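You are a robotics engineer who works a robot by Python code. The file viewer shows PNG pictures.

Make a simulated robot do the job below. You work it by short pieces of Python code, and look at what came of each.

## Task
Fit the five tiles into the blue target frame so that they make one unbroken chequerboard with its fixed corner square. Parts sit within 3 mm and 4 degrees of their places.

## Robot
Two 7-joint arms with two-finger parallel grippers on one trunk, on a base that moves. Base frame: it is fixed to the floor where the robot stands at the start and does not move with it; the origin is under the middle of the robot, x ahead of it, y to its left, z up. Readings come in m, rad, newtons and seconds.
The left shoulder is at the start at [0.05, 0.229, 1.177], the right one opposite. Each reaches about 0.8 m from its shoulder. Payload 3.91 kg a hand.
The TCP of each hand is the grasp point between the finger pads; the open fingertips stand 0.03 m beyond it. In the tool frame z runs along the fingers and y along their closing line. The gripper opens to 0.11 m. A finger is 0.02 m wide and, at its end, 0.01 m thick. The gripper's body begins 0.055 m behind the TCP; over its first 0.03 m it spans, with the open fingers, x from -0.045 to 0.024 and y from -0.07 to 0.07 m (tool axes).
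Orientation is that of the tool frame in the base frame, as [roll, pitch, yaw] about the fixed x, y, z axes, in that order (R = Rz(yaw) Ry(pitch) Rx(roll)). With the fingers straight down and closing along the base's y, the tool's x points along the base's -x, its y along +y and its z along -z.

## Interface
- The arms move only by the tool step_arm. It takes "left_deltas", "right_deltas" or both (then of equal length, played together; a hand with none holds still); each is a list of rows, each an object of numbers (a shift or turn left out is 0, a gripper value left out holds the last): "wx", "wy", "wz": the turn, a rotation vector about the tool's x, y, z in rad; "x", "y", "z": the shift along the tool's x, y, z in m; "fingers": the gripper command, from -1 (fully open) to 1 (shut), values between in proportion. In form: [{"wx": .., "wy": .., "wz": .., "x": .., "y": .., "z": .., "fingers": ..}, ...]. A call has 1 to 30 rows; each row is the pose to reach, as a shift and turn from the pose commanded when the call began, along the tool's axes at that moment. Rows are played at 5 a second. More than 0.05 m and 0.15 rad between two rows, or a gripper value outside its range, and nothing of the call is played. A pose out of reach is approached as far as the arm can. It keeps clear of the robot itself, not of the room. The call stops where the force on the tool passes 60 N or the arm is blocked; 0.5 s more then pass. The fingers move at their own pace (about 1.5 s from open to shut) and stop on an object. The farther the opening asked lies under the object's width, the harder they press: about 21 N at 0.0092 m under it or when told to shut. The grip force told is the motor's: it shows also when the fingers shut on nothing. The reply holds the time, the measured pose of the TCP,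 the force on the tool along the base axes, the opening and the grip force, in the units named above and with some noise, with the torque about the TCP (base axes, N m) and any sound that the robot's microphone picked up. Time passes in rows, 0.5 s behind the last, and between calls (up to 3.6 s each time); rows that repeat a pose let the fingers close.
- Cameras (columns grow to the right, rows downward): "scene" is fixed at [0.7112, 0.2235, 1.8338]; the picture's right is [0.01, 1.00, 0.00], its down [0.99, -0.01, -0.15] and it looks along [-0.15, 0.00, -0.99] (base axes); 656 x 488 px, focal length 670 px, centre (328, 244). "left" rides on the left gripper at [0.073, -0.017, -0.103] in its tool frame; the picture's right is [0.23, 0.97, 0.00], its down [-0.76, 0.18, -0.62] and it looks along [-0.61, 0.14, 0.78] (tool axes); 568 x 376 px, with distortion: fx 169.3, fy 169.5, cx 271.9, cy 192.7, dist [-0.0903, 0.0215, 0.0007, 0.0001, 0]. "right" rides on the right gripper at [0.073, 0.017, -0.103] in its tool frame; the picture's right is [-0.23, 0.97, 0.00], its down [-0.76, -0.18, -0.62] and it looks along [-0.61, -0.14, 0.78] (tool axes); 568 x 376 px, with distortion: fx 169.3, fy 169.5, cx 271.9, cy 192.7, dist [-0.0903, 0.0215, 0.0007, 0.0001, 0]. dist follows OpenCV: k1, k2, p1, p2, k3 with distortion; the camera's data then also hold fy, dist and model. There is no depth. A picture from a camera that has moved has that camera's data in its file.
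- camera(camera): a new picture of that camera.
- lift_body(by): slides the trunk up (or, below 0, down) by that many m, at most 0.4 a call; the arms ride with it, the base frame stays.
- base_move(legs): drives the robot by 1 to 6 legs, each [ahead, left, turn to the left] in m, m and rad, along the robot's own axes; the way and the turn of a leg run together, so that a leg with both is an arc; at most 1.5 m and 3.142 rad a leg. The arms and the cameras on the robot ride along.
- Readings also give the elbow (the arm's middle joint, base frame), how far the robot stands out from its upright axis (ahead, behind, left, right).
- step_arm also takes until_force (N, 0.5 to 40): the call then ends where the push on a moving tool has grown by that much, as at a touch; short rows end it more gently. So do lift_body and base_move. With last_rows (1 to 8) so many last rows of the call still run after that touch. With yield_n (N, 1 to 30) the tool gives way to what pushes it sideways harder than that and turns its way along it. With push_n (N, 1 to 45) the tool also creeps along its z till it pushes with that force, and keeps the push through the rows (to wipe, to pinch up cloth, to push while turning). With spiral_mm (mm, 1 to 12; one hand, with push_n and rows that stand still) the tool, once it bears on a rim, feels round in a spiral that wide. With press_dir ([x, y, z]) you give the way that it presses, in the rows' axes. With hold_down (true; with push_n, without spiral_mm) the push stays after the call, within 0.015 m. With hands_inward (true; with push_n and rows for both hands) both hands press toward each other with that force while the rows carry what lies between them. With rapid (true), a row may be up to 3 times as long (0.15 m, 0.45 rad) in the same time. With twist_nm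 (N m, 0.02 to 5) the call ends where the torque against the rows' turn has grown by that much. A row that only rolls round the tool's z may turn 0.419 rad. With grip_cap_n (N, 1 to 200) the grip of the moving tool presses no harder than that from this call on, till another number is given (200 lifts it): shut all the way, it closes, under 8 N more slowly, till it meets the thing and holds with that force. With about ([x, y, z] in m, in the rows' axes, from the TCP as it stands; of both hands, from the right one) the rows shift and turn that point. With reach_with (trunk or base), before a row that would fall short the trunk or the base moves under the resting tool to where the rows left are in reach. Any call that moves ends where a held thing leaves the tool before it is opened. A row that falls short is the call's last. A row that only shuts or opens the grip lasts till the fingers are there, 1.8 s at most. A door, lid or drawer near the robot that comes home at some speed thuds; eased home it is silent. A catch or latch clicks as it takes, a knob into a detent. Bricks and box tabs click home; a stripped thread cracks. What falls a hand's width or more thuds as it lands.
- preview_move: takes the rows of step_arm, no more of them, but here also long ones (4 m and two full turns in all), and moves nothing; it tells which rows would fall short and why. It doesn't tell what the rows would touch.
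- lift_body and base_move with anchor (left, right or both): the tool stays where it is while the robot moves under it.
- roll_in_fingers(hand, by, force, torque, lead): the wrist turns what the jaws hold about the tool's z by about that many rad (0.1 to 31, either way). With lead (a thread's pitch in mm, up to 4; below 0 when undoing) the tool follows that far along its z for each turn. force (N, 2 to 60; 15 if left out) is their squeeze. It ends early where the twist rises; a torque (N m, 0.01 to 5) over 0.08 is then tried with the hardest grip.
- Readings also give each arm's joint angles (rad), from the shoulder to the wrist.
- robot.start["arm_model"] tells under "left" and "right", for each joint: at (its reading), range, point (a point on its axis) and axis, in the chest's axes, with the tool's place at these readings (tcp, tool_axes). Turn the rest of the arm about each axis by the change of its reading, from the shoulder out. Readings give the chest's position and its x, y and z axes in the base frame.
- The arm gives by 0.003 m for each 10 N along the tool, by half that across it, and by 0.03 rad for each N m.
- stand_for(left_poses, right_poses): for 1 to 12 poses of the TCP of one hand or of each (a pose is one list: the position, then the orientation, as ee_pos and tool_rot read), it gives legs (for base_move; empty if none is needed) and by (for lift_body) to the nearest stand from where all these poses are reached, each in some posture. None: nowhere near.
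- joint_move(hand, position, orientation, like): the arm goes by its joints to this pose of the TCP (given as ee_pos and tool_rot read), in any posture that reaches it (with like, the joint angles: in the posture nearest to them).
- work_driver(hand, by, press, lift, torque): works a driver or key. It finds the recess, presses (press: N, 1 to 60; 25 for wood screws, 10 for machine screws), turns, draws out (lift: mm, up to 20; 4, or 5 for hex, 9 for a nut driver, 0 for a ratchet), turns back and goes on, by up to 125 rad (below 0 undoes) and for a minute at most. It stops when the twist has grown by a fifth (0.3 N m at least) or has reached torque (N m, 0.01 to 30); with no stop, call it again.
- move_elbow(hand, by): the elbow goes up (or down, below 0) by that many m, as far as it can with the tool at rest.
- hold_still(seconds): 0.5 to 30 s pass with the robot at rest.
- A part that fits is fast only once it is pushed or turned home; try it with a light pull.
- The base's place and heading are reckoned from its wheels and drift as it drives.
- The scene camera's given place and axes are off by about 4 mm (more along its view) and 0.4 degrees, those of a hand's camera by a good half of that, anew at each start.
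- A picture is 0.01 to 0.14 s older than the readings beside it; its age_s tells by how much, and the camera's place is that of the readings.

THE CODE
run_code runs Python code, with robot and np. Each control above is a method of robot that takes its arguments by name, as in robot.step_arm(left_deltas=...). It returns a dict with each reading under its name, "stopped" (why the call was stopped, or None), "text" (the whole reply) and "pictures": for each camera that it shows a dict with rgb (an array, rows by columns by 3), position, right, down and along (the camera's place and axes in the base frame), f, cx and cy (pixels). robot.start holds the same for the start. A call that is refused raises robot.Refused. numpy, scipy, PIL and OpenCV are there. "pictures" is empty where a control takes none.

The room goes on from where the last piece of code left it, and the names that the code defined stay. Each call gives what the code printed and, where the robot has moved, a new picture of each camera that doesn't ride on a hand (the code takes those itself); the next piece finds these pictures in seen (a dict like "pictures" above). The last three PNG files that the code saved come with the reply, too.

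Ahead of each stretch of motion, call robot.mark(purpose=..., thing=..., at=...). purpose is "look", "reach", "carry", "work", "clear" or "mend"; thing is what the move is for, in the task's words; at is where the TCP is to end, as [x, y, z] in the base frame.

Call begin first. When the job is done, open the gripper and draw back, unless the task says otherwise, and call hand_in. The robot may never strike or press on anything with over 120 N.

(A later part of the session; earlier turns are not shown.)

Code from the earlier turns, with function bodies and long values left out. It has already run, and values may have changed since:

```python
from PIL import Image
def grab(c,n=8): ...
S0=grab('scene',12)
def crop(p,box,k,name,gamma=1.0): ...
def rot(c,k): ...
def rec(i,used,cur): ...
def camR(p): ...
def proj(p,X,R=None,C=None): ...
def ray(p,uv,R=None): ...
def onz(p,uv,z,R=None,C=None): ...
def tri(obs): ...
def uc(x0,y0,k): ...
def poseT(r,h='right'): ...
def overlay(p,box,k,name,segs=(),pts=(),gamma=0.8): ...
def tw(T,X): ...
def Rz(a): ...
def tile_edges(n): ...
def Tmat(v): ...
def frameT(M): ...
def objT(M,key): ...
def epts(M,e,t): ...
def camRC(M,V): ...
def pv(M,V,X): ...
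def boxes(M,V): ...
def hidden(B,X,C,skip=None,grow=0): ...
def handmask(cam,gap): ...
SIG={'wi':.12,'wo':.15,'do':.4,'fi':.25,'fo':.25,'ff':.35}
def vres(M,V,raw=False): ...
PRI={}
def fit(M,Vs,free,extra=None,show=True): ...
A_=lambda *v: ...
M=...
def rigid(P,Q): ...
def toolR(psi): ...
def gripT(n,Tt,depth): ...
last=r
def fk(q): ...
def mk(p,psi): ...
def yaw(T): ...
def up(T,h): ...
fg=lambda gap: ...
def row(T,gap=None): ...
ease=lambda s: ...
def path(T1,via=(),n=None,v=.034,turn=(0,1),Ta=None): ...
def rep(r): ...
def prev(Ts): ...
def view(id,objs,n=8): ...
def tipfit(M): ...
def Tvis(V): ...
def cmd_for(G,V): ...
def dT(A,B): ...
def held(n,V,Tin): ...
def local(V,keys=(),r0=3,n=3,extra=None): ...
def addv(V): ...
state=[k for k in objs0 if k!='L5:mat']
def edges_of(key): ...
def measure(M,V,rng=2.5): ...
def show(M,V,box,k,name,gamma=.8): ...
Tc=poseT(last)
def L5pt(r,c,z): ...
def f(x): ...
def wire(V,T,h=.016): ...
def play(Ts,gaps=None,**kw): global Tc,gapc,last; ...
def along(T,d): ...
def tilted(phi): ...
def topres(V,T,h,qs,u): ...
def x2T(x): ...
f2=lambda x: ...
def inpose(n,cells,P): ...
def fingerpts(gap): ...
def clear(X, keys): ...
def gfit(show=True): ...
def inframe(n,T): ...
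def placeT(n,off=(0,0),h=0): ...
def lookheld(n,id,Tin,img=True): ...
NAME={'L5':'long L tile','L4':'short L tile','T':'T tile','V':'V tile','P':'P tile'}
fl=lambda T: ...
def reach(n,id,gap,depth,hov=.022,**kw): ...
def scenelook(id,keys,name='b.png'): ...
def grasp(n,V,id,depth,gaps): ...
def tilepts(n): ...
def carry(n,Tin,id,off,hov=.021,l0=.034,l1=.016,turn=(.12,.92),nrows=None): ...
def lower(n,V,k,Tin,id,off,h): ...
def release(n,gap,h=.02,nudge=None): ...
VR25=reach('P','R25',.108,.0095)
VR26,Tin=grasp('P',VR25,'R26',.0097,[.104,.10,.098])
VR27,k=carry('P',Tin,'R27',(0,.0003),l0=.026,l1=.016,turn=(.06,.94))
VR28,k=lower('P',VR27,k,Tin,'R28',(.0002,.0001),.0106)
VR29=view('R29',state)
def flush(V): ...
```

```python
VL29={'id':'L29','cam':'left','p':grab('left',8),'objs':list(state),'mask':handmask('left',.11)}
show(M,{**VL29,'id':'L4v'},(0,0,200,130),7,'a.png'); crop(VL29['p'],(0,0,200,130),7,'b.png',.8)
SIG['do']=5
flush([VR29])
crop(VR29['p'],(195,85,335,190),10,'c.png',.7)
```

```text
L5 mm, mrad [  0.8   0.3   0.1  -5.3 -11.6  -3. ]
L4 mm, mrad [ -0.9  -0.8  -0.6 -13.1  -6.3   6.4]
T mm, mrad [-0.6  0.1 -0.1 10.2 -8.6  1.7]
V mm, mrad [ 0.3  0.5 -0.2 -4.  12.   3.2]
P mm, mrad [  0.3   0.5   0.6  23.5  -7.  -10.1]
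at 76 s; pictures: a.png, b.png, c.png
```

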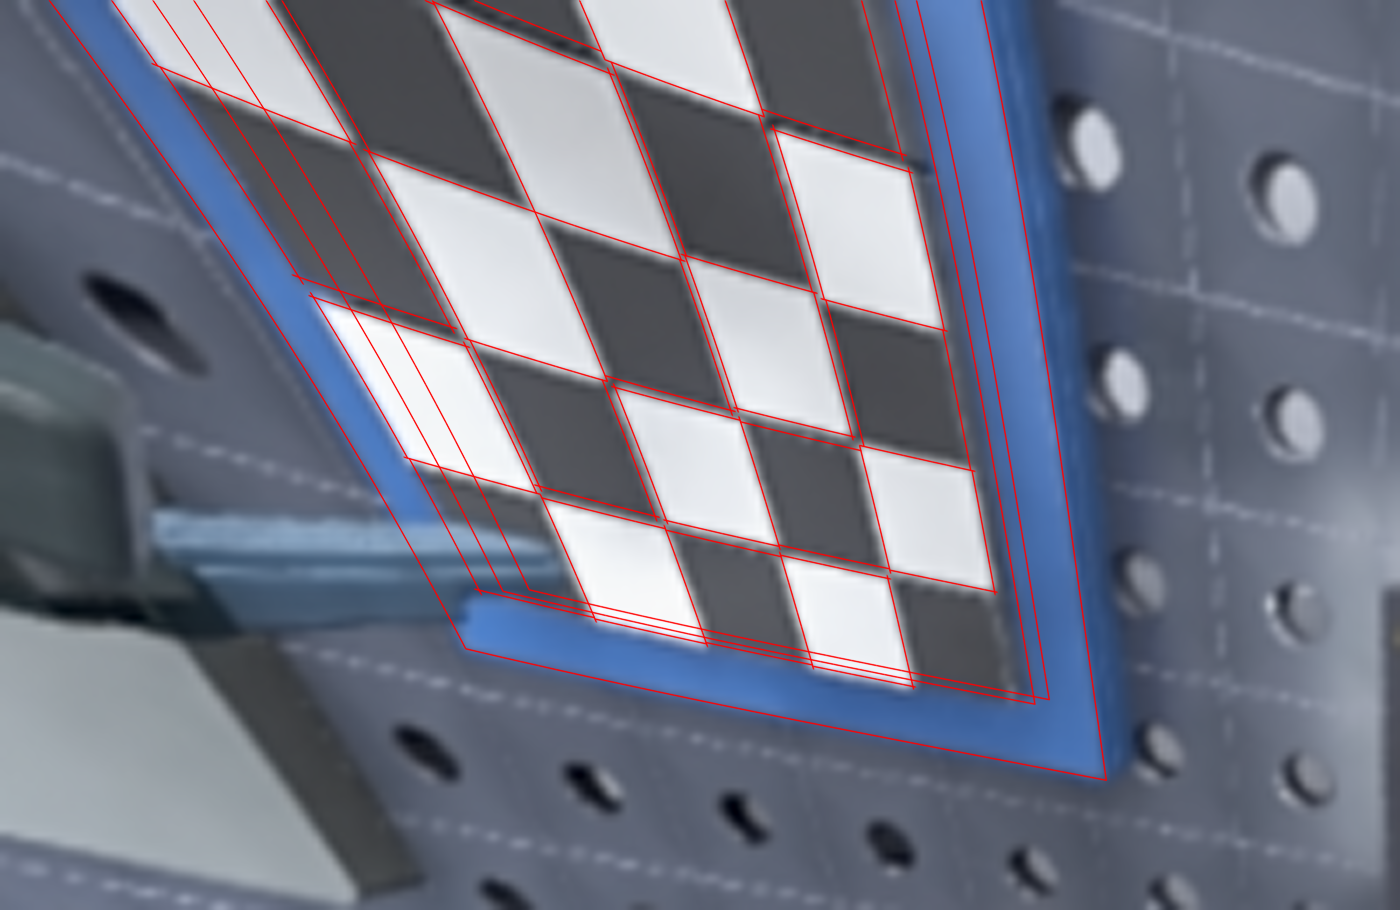

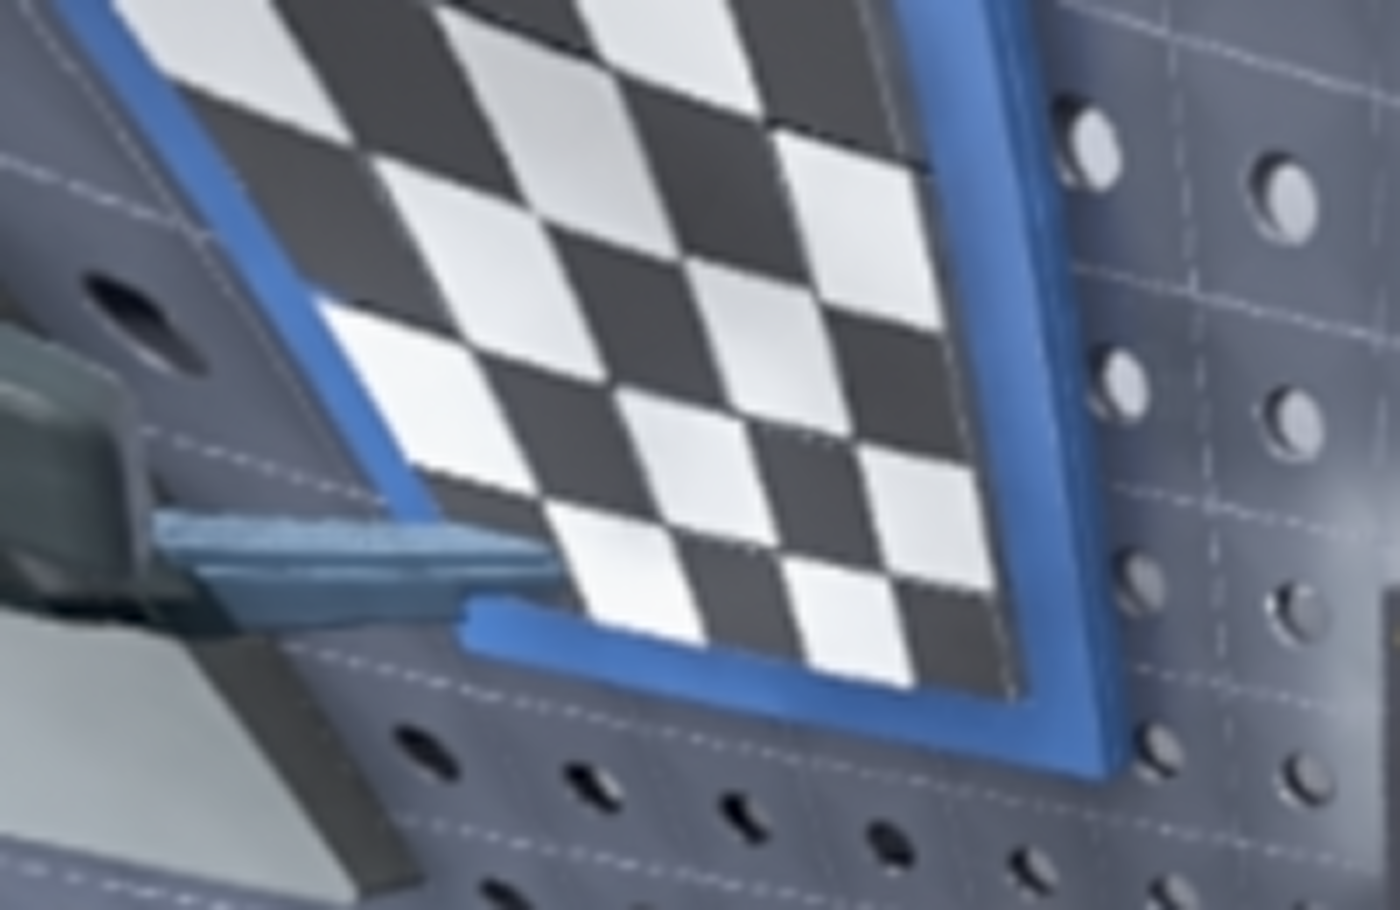

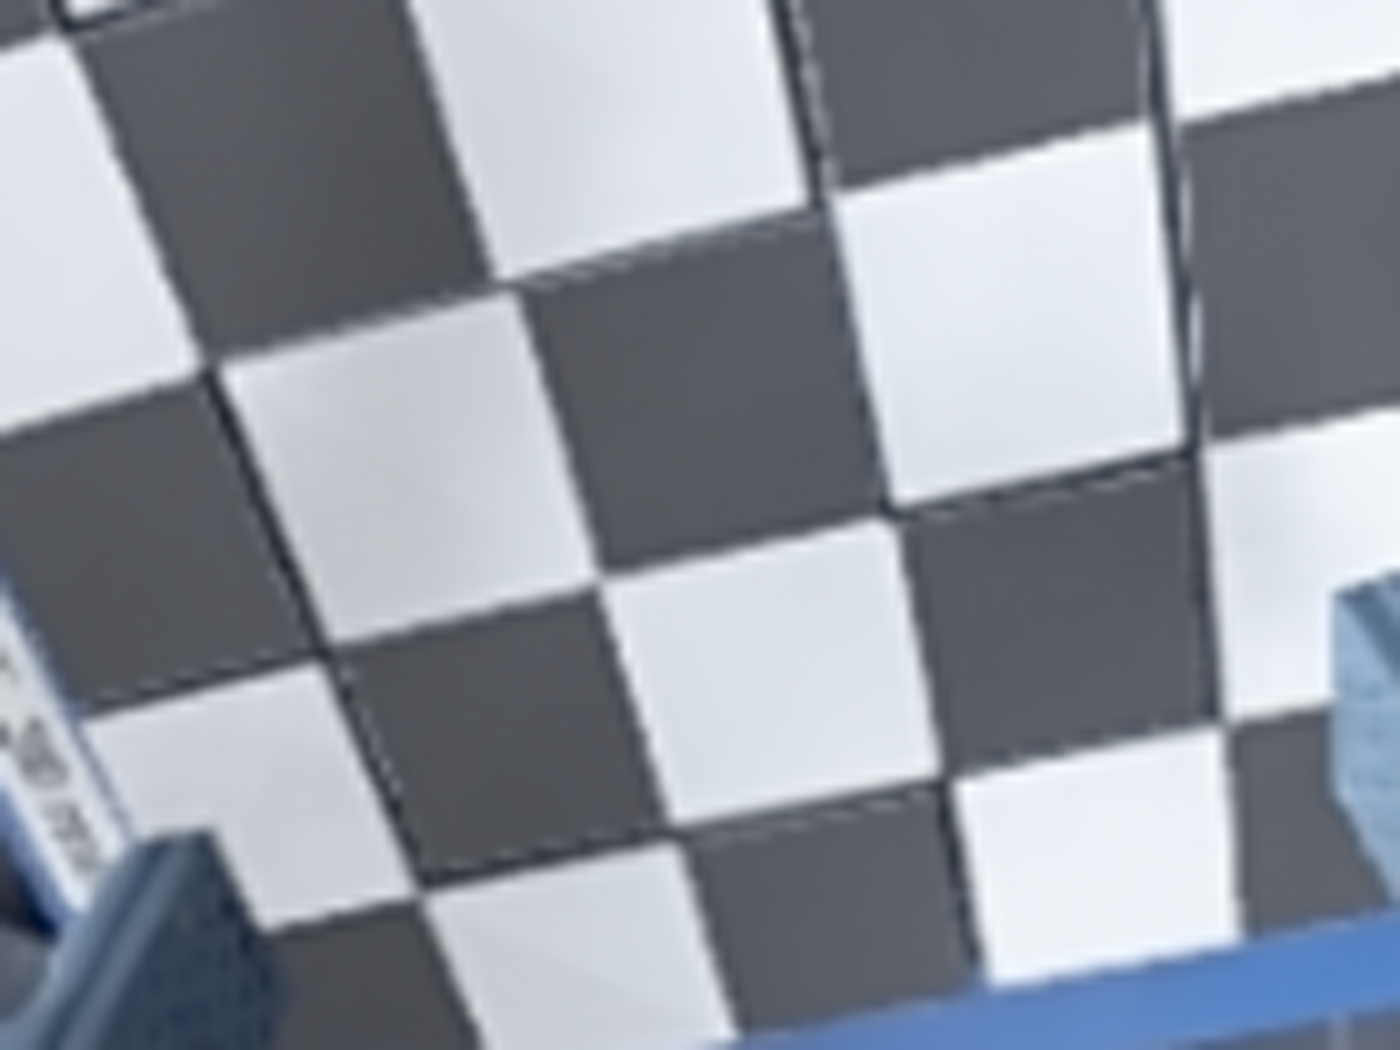

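```python
H=Tc.copy(); H[:3,3]=[.65,.19,1.08]
Ts=path(H,via=[up(Tc,.10)[:3,3]],v=.044); prev(Ts)
robot.mark(purpose='clear',thing='chequerboard in the blue target frame',at=fl(H))
play(Ts,[.11]*len(Ts))
SIG['do']=.6
VS30=scenelook('S30',[n+':in' for n in NAME])
VL30={'id':'L30','cam':'left','p':grab('left',8),'objs':list(state),'mask':handmask('left',.11)}; addv(VL30); local(VL30,r0=1.8)
flush([VR29,VS30,VL30])
Image.fromarray(np.hstack([S0['avg'][150:],VS30['p']['avg'][150:]]).astype(np.uint8)).save('a.png')
```

```text
every row is in reach
t 78.0 stopped None pos [0.6496 0.19   1.0799] err mm [-0.4  0.  -0.1] rot err mrad [ 2.2 -1.5  0.9]
  F [0.6, 0.0, -0.4] Tq [0.01, -0.02, 0.03] gap 0.11 0.1 q [1.717, 0.771, -1.382, 2.098, -1.33, 1.766, -0.211] elbow [0.5118, -0.0734, 1.2081] chest [0.3228, 0.4056, 1.1693] [-0.389, 0.114]
L5:in [ 0.0009  0.0003 -0.0012] +- [0.06 0.06 1.44]
L4:in [-0.0004 -0.0005  0.0003] +- [0.07 0.08 3.08]
T:in [-0.0005  0.0001  0.001 ] +- [0.07 0.07 2.14]
V:in [0.0003 0.0007 0.0028] +- [0.06 0.06 1.46]
P:in [ 0.0003  0.0004 -0.0081] +- [0.06 0.07 2.8 ]
{'S30': (164, 0.061)}
v_L30 [ 0.0005  0.0014  0.0006 -0.0016  0.001  -0.0012] +- [0.41 0.23 0.42 0.73 0.84 0.53]
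{'L30': (173, 0.084)}
L5 mm, mrad [ 0.8  0.3  0.   0.4 -4.4 -1.8]
L4 mm, mrad [-0.5 -0.5 -0.  -6.2  5.2  2.4]
T mm, mrad [-0.6  0.1  0.   0.9 -6.9  1.4]
V mm, mrad [ 0.2  0.5 -0.  -2.4  5.2  2.9]
P mm, mrad [ 0.3  0.4  0.1  7.  -4.9 -7.6]
at 78 s; pictures: scene, b.png, a.png
```

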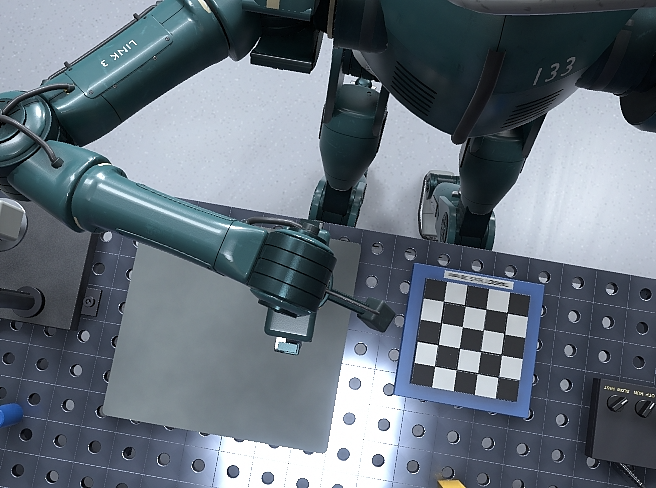

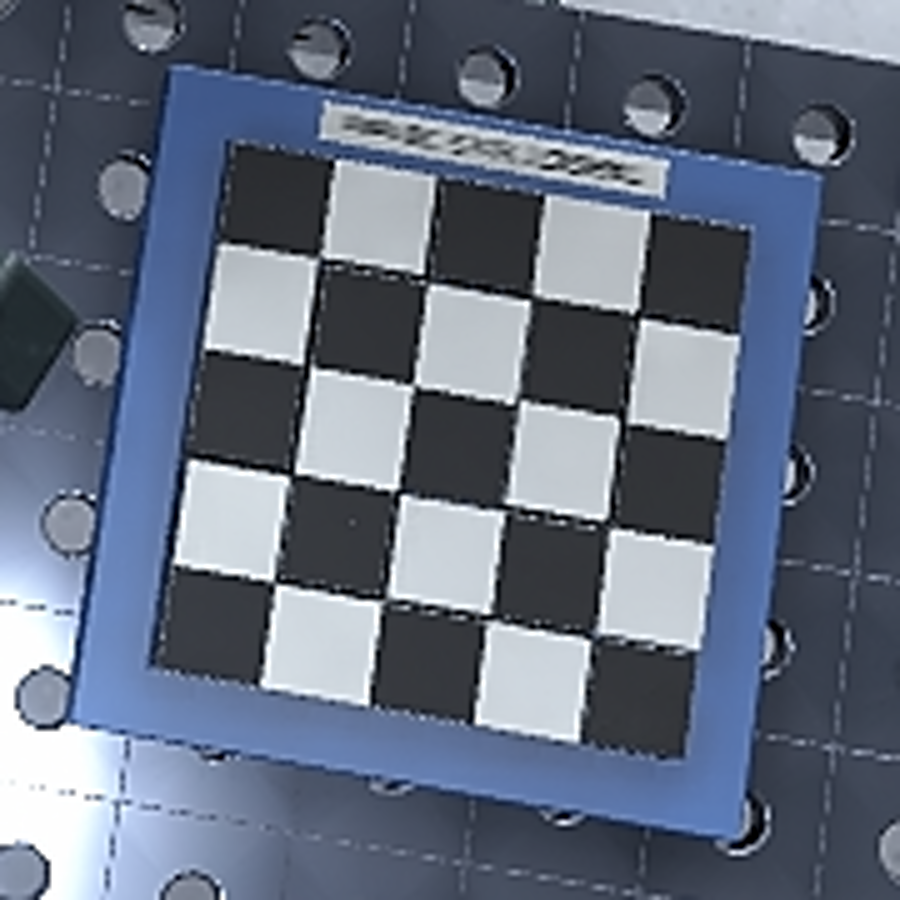

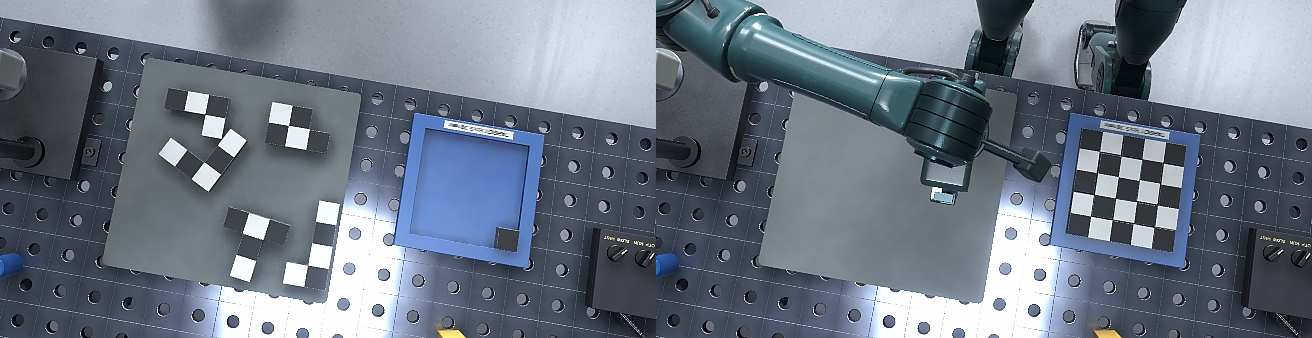

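Request:
hand_in()

```text
Handed in.
```

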